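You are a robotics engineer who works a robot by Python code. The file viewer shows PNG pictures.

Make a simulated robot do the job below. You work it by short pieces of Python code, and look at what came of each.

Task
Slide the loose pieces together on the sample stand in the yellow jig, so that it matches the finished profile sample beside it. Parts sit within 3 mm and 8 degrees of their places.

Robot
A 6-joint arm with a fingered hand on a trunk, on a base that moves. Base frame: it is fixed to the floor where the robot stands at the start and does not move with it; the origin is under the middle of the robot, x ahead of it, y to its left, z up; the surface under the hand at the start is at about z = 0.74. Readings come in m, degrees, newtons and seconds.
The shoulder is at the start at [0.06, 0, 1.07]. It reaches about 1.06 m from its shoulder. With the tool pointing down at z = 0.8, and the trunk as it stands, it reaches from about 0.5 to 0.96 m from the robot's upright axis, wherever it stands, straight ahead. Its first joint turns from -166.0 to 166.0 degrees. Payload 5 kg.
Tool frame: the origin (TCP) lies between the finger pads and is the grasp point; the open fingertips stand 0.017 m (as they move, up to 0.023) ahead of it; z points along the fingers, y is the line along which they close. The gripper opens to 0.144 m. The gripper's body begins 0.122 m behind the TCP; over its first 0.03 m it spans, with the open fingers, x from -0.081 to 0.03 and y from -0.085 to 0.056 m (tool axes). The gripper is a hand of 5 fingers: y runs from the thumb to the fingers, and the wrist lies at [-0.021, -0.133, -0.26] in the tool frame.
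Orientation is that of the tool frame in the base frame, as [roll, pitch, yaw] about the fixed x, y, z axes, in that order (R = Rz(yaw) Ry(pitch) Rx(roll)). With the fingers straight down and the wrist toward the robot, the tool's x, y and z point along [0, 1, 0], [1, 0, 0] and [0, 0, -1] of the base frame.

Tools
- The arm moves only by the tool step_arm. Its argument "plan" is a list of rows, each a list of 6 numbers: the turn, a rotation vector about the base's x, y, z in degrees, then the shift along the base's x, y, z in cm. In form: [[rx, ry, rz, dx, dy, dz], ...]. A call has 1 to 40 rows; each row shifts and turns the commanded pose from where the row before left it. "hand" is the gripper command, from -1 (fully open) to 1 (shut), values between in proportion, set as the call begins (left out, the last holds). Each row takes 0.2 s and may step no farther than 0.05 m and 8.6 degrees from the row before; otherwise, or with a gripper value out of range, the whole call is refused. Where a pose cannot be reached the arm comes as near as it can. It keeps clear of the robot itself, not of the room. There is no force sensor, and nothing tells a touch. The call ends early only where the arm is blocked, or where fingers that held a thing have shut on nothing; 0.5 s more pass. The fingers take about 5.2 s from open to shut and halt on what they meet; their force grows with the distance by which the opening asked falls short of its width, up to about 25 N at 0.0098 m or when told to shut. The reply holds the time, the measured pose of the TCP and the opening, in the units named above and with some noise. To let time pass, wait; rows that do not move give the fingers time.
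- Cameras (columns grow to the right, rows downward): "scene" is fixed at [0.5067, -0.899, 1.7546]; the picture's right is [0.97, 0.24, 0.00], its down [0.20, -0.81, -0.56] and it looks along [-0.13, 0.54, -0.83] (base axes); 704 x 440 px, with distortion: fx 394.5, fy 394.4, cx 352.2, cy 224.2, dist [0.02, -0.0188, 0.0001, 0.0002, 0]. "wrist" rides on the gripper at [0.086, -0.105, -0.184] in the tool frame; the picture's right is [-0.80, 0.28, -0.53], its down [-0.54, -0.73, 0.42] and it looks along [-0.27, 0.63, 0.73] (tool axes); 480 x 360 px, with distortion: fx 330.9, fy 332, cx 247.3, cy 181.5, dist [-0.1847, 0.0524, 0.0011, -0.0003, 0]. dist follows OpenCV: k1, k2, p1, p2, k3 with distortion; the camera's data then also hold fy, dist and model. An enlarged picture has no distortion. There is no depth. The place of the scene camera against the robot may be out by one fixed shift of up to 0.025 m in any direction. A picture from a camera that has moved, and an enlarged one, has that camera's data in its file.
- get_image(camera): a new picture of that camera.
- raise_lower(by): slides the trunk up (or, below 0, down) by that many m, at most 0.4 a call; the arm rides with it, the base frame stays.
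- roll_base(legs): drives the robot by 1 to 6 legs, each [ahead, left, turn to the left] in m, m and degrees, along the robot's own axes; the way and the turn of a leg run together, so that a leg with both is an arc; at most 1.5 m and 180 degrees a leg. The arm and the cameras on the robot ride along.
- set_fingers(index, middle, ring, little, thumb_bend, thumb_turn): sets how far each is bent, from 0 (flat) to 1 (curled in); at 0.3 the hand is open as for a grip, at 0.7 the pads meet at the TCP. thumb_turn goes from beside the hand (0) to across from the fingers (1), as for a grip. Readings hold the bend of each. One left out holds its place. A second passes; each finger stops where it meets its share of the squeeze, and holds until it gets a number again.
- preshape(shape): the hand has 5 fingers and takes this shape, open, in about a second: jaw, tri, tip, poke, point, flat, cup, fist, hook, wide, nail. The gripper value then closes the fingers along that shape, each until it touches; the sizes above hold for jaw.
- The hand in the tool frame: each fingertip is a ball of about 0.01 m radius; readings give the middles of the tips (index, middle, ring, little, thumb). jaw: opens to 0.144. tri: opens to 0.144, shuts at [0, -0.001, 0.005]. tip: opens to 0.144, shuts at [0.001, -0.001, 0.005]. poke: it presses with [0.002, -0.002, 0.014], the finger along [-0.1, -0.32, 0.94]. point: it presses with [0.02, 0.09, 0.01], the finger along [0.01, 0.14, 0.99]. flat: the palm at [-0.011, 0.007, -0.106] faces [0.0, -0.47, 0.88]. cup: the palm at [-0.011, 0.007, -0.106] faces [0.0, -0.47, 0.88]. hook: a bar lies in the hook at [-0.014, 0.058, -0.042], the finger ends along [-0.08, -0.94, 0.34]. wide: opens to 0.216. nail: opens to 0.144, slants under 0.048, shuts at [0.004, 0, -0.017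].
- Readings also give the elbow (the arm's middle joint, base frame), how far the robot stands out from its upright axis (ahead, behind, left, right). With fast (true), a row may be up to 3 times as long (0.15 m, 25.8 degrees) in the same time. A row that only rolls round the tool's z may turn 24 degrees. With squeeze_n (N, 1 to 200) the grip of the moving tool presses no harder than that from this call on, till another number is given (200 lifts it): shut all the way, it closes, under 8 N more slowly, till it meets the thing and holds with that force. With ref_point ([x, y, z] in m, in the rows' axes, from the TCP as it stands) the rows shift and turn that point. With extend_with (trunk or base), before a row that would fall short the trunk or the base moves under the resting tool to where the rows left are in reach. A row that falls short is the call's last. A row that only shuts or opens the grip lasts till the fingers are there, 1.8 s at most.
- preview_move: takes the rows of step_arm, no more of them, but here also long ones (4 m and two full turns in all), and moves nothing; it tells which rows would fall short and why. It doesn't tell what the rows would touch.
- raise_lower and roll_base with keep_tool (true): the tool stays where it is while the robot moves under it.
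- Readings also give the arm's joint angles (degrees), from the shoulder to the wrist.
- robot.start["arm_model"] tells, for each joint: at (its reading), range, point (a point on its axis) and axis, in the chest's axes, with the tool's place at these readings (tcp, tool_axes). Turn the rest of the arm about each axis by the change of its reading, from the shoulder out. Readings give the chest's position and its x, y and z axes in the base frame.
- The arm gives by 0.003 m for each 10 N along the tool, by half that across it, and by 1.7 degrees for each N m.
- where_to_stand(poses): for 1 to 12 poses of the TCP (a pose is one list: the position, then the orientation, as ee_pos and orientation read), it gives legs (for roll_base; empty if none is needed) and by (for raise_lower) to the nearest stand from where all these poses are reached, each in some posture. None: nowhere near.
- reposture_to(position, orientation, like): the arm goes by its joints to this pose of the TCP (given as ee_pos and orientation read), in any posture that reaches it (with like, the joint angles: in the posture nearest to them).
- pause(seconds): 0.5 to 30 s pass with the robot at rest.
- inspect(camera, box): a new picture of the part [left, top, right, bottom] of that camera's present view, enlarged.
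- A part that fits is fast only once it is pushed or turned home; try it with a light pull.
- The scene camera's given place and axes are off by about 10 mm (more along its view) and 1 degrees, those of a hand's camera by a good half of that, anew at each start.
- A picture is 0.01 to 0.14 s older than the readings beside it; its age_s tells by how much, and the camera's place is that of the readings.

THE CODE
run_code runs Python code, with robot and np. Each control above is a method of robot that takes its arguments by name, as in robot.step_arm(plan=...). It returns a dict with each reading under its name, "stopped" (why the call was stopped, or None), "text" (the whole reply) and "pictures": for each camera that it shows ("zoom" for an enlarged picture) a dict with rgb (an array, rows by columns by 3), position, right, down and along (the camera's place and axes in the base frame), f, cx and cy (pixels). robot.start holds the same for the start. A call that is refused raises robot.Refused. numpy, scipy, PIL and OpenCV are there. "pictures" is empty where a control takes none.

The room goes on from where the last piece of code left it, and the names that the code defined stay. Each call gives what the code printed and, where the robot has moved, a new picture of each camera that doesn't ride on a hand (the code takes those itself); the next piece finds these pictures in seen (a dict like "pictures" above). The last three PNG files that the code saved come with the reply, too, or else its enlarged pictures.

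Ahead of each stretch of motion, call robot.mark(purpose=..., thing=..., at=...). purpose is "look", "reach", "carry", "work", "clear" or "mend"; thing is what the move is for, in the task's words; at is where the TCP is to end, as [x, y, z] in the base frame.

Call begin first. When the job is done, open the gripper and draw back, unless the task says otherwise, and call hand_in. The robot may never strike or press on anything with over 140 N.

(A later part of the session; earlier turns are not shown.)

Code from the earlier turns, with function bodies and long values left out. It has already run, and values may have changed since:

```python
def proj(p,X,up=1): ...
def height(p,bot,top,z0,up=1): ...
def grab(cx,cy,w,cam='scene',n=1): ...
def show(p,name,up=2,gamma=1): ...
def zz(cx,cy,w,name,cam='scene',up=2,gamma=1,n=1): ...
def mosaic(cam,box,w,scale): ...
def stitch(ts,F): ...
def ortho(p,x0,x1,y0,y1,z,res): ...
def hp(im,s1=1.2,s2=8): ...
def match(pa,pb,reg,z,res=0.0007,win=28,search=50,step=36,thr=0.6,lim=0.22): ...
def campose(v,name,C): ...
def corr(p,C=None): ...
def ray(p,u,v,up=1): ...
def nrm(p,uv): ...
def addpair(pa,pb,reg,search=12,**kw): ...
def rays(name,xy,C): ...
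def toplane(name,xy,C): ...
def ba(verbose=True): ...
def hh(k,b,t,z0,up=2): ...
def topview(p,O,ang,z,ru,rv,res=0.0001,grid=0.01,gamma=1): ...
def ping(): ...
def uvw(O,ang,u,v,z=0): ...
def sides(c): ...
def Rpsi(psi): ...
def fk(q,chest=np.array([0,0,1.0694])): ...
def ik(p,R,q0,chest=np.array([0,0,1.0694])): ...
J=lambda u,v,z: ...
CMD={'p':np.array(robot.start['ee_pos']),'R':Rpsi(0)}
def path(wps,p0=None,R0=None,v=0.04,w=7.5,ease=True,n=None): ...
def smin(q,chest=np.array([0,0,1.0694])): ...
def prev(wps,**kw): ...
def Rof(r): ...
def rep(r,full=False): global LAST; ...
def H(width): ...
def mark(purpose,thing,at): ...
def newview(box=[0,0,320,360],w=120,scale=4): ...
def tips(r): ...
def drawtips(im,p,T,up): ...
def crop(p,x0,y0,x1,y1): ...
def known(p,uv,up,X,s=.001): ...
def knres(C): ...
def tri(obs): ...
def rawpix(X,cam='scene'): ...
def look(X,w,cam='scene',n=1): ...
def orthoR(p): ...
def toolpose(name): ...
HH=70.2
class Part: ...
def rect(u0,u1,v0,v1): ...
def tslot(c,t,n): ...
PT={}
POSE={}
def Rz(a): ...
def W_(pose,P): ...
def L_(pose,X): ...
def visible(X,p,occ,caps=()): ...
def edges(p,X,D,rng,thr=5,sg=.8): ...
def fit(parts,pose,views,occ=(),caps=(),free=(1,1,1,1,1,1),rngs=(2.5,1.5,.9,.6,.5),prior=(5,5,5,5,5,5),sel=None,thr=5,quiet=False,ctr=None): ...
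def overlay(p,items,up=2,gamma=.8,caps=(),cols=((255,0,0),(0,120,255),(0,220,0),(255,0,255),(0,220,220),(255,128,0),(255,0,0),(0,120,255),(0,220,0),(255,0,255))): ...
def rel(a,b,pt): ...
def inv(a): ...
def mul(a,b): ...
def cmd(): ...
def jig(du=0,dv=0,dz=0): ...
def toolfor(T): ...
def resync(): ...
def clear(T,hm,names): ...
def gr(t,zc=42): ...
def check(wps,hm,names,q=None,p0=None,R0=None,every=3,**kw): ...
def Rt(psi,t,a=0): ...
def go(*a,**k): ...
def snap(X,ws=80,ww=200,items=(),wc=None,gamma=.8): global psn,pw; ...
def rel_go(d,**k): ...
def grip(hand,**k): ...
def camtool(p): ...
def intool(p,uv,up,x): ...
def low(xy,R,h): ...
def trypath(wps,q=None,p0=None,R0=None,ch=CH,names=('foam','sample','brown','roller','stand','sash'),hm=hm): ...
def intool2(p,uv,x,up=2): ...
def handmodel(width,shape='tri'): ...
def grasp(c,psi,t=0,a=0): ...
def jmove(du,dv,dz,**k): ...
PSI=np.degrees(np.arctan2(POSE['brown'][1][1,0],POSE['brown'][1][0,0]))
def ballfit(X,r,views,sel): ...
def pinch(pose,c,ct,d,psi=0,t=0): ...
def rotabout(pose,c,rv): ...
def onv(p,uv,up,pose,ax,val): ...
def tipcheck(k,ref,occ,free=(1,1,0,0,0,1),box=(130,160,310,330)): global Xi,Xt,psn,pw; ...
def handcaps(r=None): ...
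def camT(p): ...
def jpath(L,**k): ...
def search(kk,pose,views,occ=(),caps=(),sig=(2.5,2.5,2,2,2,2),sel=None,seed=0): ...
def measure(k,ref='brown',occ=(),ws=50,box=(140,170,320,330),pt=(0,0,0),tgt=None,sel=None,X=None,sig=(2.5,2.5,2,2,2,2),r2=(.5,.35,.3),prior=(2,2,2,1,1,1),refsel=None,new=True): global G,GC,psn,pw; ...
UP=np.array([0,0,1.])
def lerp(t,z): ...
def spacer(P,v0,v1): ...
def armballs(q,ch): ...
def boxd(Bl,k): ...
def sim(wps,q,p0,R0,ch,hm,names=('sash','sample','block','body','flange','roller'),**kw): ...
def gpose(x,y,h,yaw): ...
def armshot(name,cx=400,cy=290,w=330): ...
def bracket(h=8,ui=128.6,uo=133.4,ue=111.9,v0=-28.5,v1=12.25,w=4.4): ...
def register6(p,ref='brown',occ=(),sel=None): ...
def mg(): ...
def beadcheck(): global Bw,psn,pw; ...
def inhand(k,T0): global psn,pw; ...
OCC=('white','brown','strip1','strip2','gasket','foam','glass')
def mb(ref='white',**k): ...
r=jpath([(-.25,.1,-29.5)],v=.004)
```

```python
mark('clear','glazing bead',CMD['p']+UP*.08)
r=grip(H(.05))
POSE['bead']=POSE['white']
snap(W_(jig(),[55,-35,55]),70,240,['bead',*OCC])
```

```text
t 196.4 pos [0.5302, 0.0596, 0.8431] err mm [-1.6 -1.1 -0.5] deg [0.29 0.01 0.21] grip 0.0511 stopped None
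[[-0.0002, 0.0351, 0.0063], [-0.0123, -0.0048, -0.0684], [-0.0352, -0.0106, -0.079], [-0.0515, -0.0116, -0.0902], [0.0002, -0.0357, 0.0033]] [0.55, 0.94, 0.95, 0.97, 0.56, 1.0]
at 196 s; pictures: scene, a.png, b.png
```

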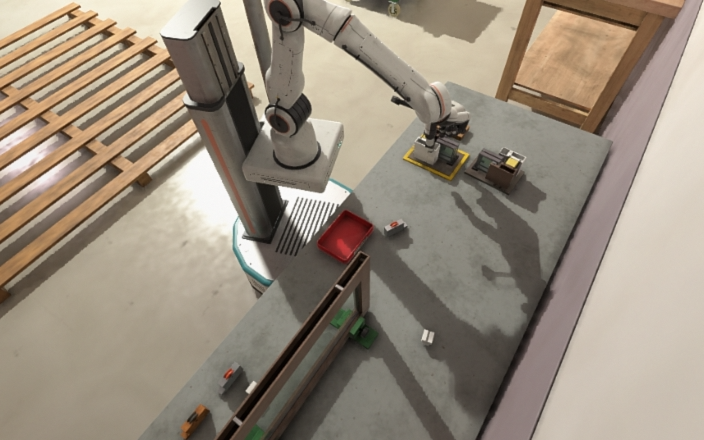

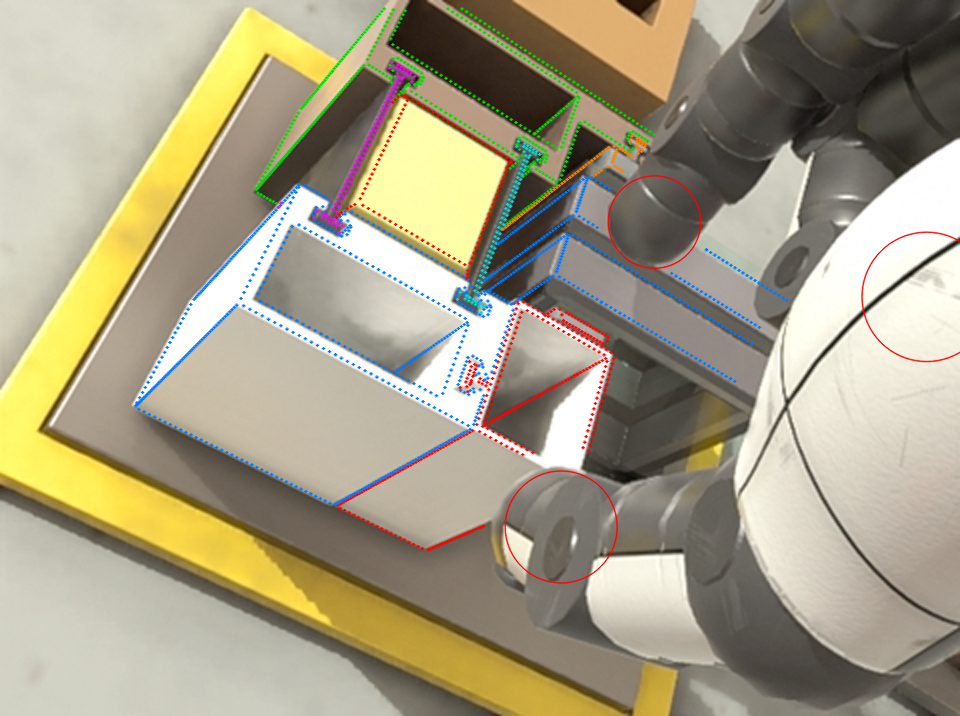

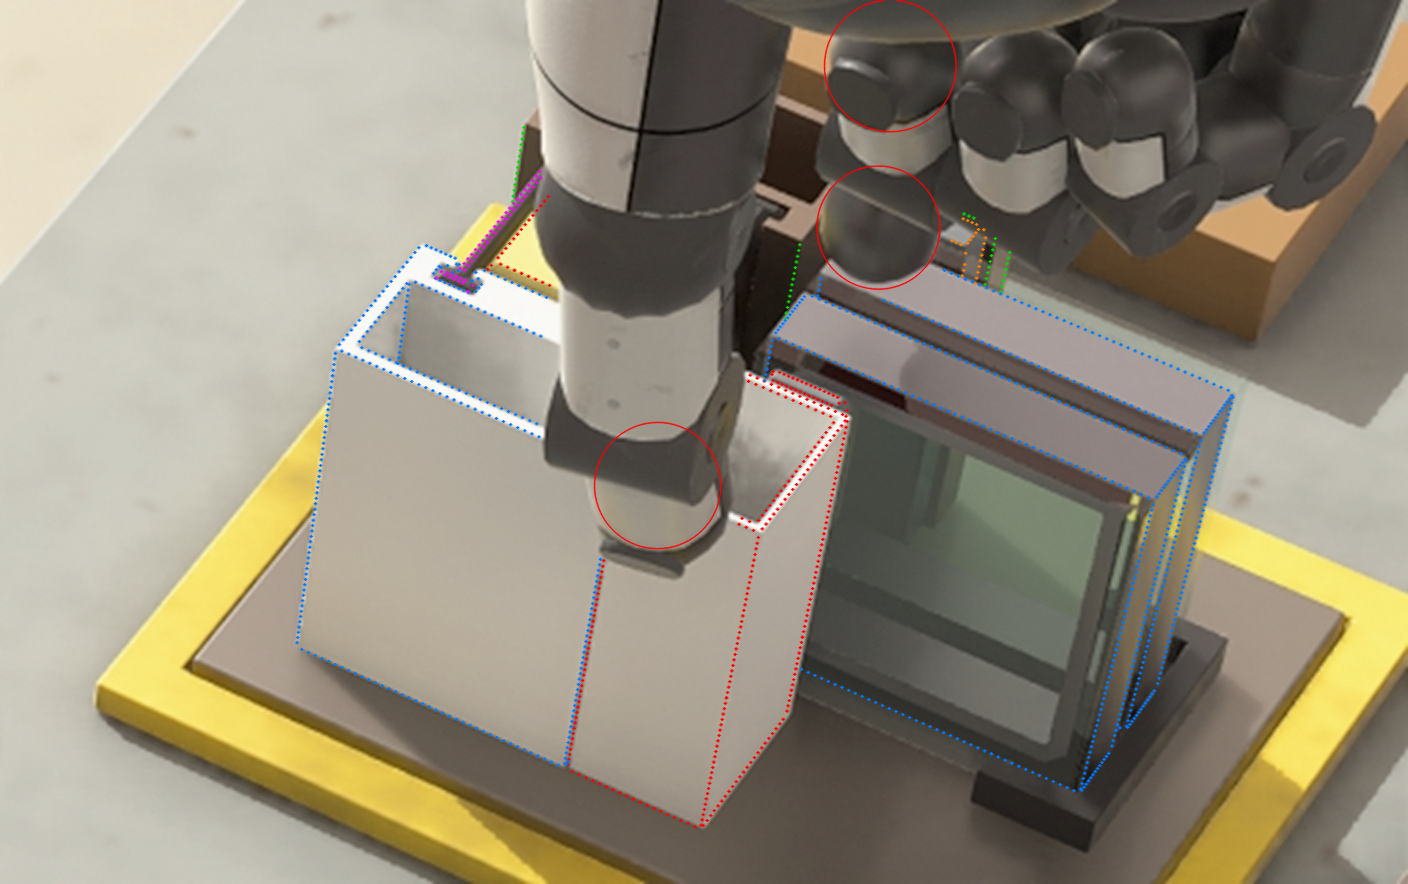

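```python
ALL=['brown','white','strip1','strip2','gasket','foam','glass','bead']
pw1=register6(corr(mosaic('wrist',(100,130,320,330),80,6)),'brown',ALL[1:]); caps1=[(c+pw1['shift'],r_) for c,r_ in handcaps()]
end=CMD['p']+[-.03,0,.15]
mark('clear','glazing bead',end)
r=go([(CMD['p']+UP*.05,None),(end,None)],hand=-1,v=.025)
pj=corr(look(W_(jig(),[60,-17,45]),75,n=6)); psm=corr(look(W_(POSE['sample'],[60,-17,45]),75,n=6))
pw2=register6(corr(mosaic('wrist',(60,220,260,355),80,6)),'brown',ALL[1:]); caps2=handcaps()
for k in ALL:
    T=fit(k.rstrip('12'),POSE[k],[pj,pw2],[o for o in ALL if o!=k],caps2,rngs=(1,.7,.5,.35),quiet=True,prior=(2,2,2,1,1,1)); print(k,rel(T,jig(33.9) if k=='strip2' else jig(),PT[k.rstrip('12')].samples()[0].mean(0)))
ang=np.degrees(np.arctan2(*POSE['sample'][1][1::-1,0]))
a=topview(pj,POSE['brown'][0],PSI,POSE['brown'][0][2]+HH*1e-3,(-.01,.135),(-.07,.036),res=.00016,gamma=.8)
b=topview(psm,POSE['sample'][0],ang,POSE['sample'][0][2]+HH*1e-3,(-.01,.135),(-.07,.036),res=.00016,gamma=.8)
show(np.vstack([a,b]),'a.png',1); show(pw1,'b.png',1,1.1); show(grab(465,160,150,n=3),'c.png',2,.85)
```

```text
search [-0.07 -0.2  -1.2   0.21  0.08  0.03] 0.785
fit [ 0.01 -0.03 -0.05 -0.2  -0.01  0.08] sd [0.07 0.31 0.3  0.18 0.06 0.09] n [474] med 0.04
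shift [-0.   0.2  1.3] [-0.03 -0.06 -0.11]
t 198.6 pos [0.4999, 0.0584, 0.9929] err mm [-1.9 -2.3 -0.7] deg [ 0.25 -0.09  0.21] grip 0.1394 stopped None
search [-0.23  0.07  0.98  0.26 -0.04  0.01] 0.749
fit [-0.19 -0.62  0.69 -0.52  0.09  0.  ] sd [0.12 0.32 0.49 0.21 0.08 0.08] n [573] med 0.062
shift [ 0.1 -0.4 -2. ] [ 0.22 -0.14 -0.01]
brown (array([ 0.04,  0.14, -0.15]), array([ 0.11, -0.02,  0.  ]))
white (array([-0.49,  0.31, -0.43]), array([0.17, 0.01, 0.22]))
strip1 (array([-0.49, -0.47,  0.23]), array([-1.01, -0.34,  1.  ]))
strip2 (array([-0.51,  1.83, -0.19]), array([ 1.5 , -0.07, -0.19]))
gasket (array([ 0.08,  1.34, -0.13]), array([ 1.27, -0.08, -0.22]))
foam (array([-0.6 ,  0.94, -0.28]), array([0.32, 0.08, 0.39]))
glass (array([-0.41,  0.9 , -0.3 ]), array([ 0.33, -0.15, -0.31]))
bead (array([-0.18,  0.92, -0.48]), array([ 0.2 , -0.15,  0.17]))
at 199 s; pictures: scene, a.png, b.png, c.png
```

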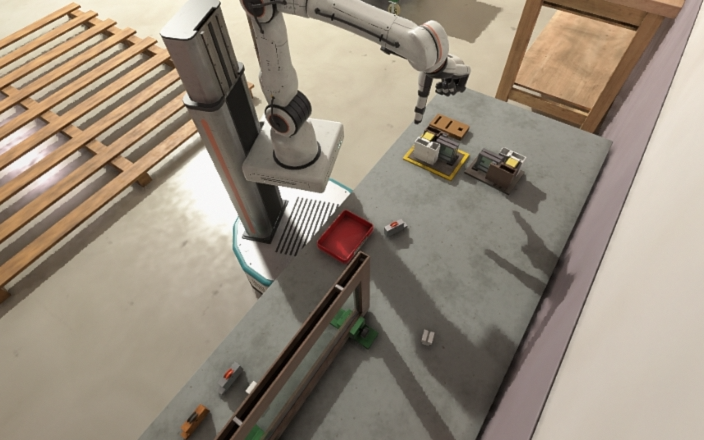

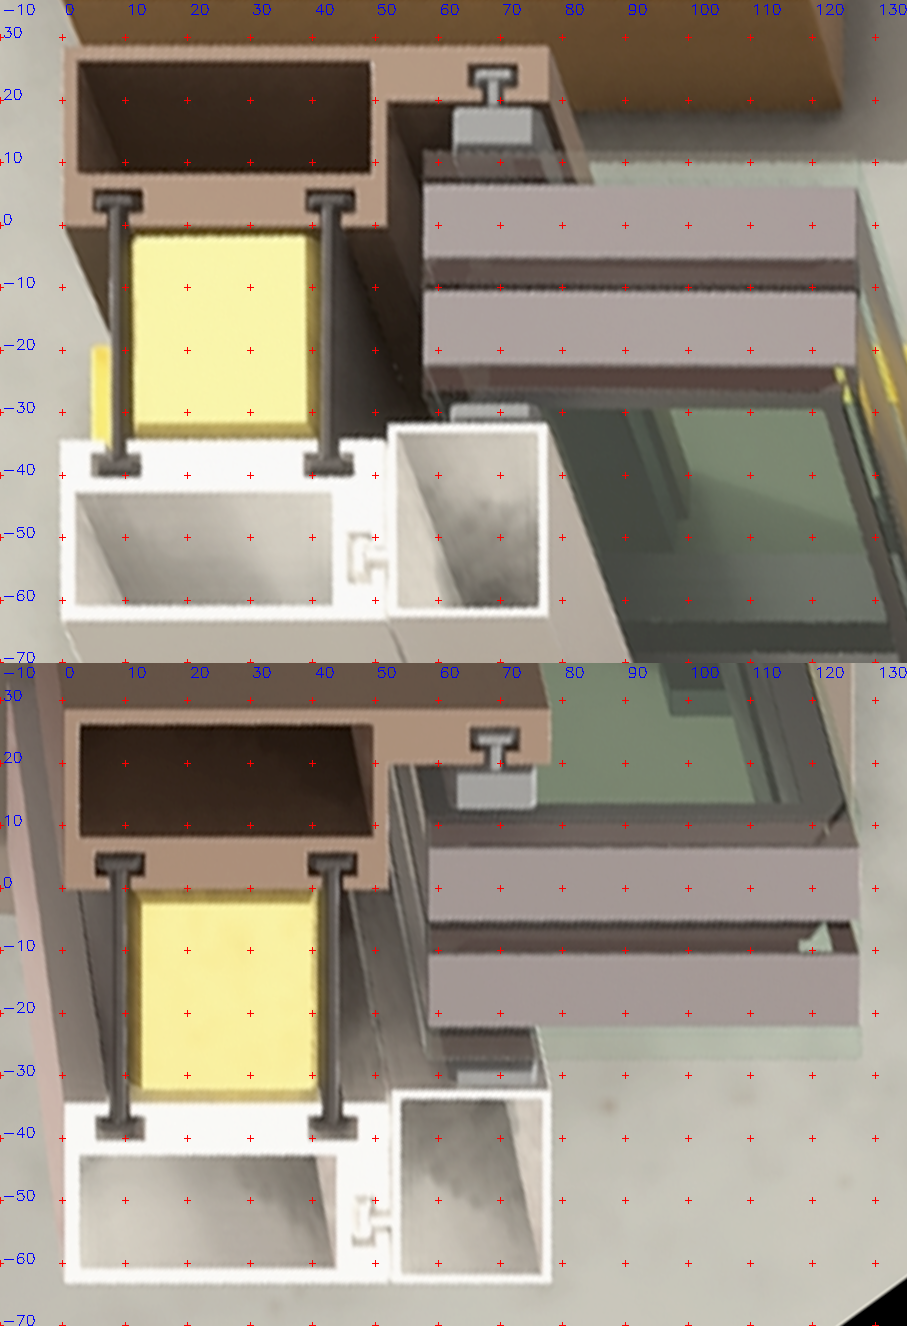

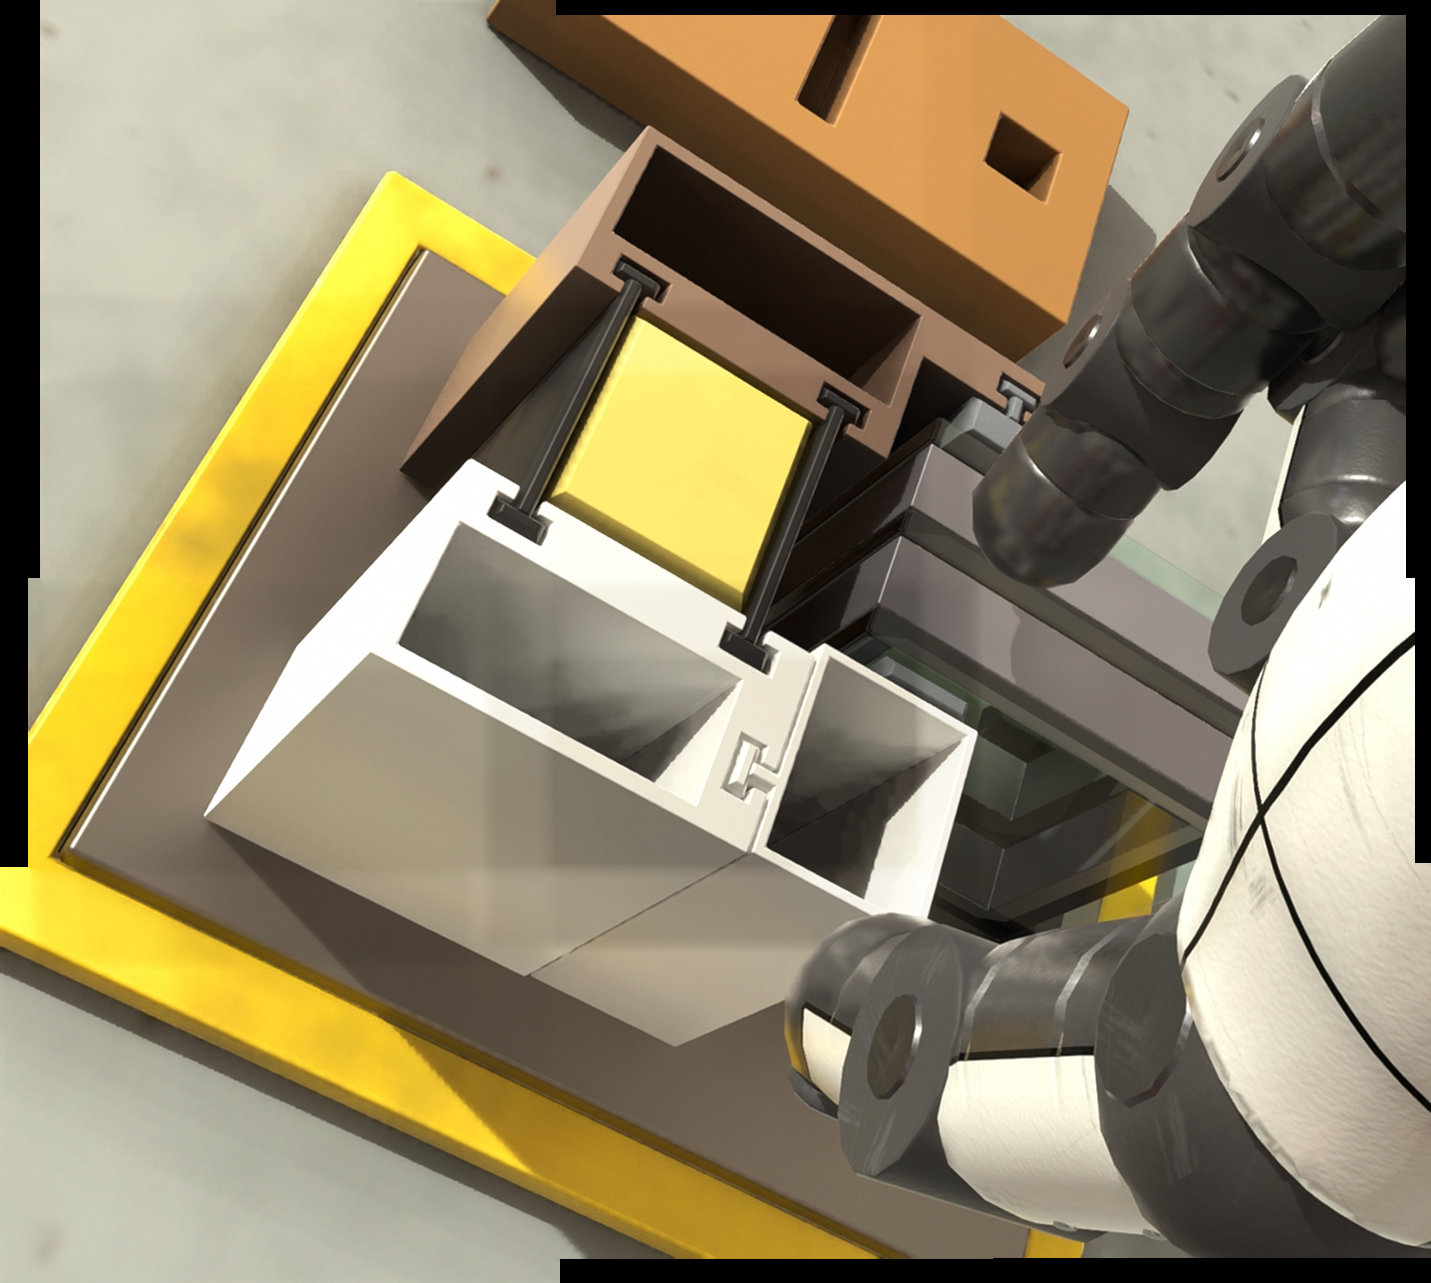

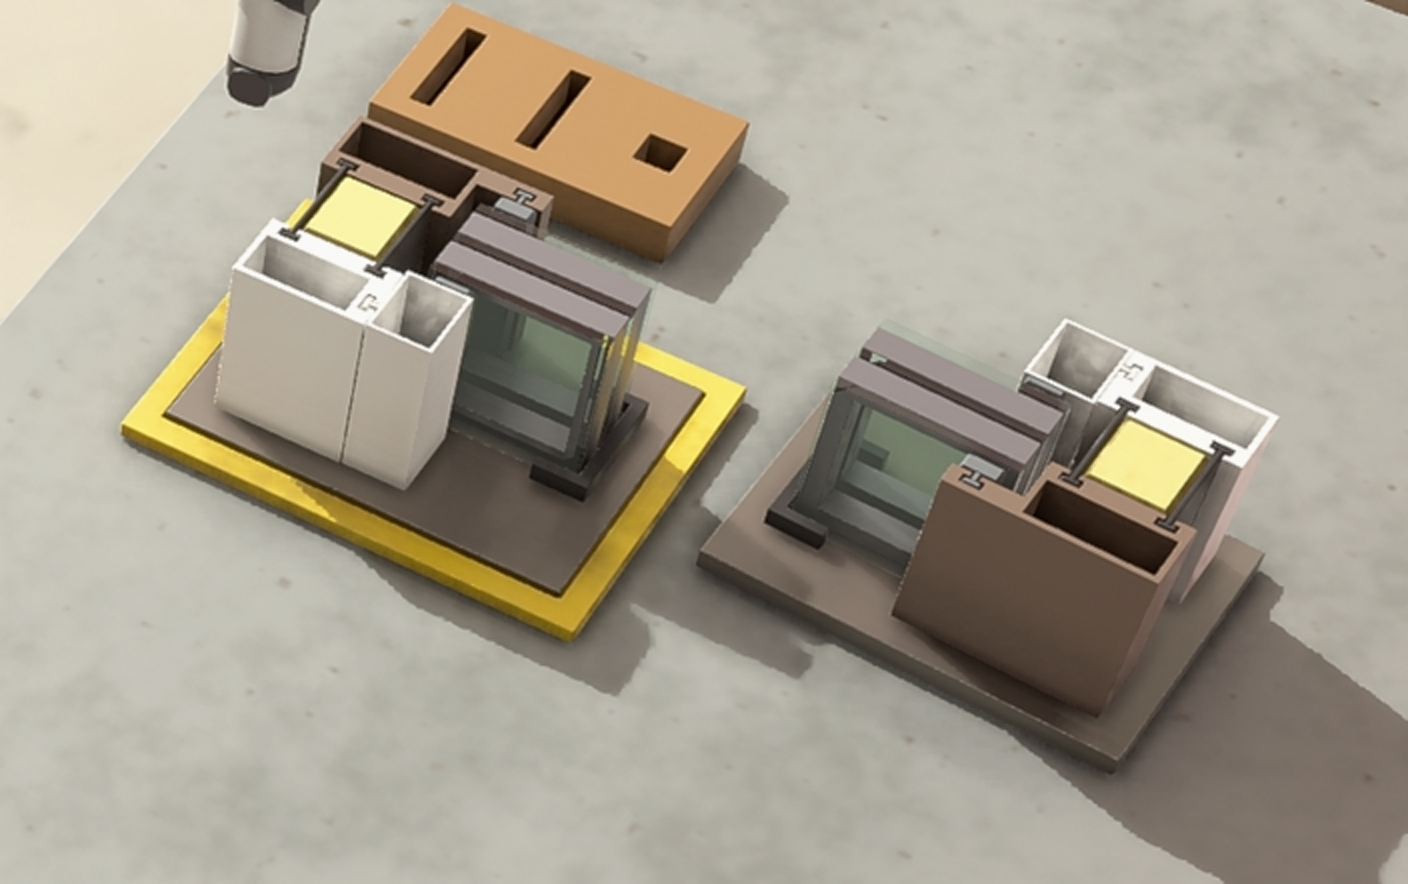

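```python
p0=robot.start['pictures']['scene']['rgb']; p1=robot.get_image(camera='scene')['pictures']['scene']['rgb']
show(np.hstack([p0[70:,150:620],p1[70:,150:620]]),'a.png',1.7)
```

```text
at 199 s; pictures: a.png
```

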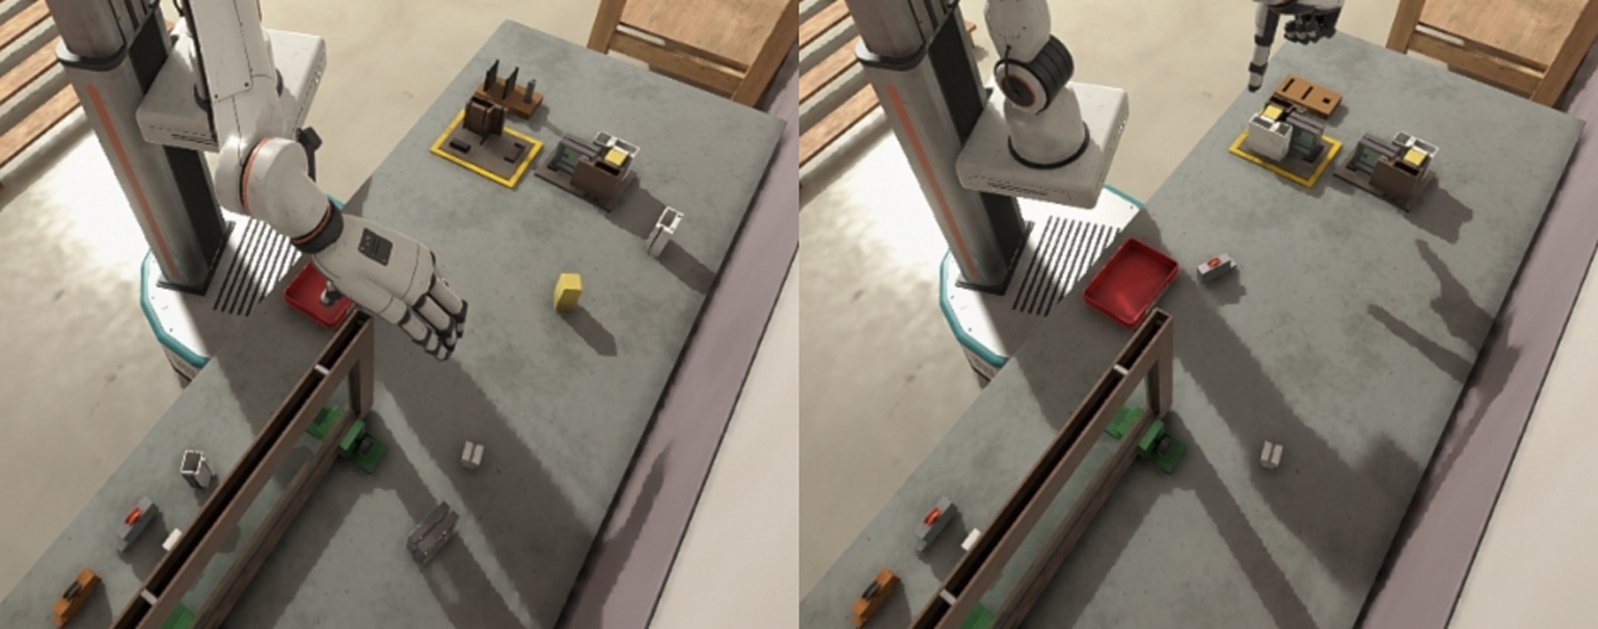

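Request:
hand_in()

```text
Handed in.
```

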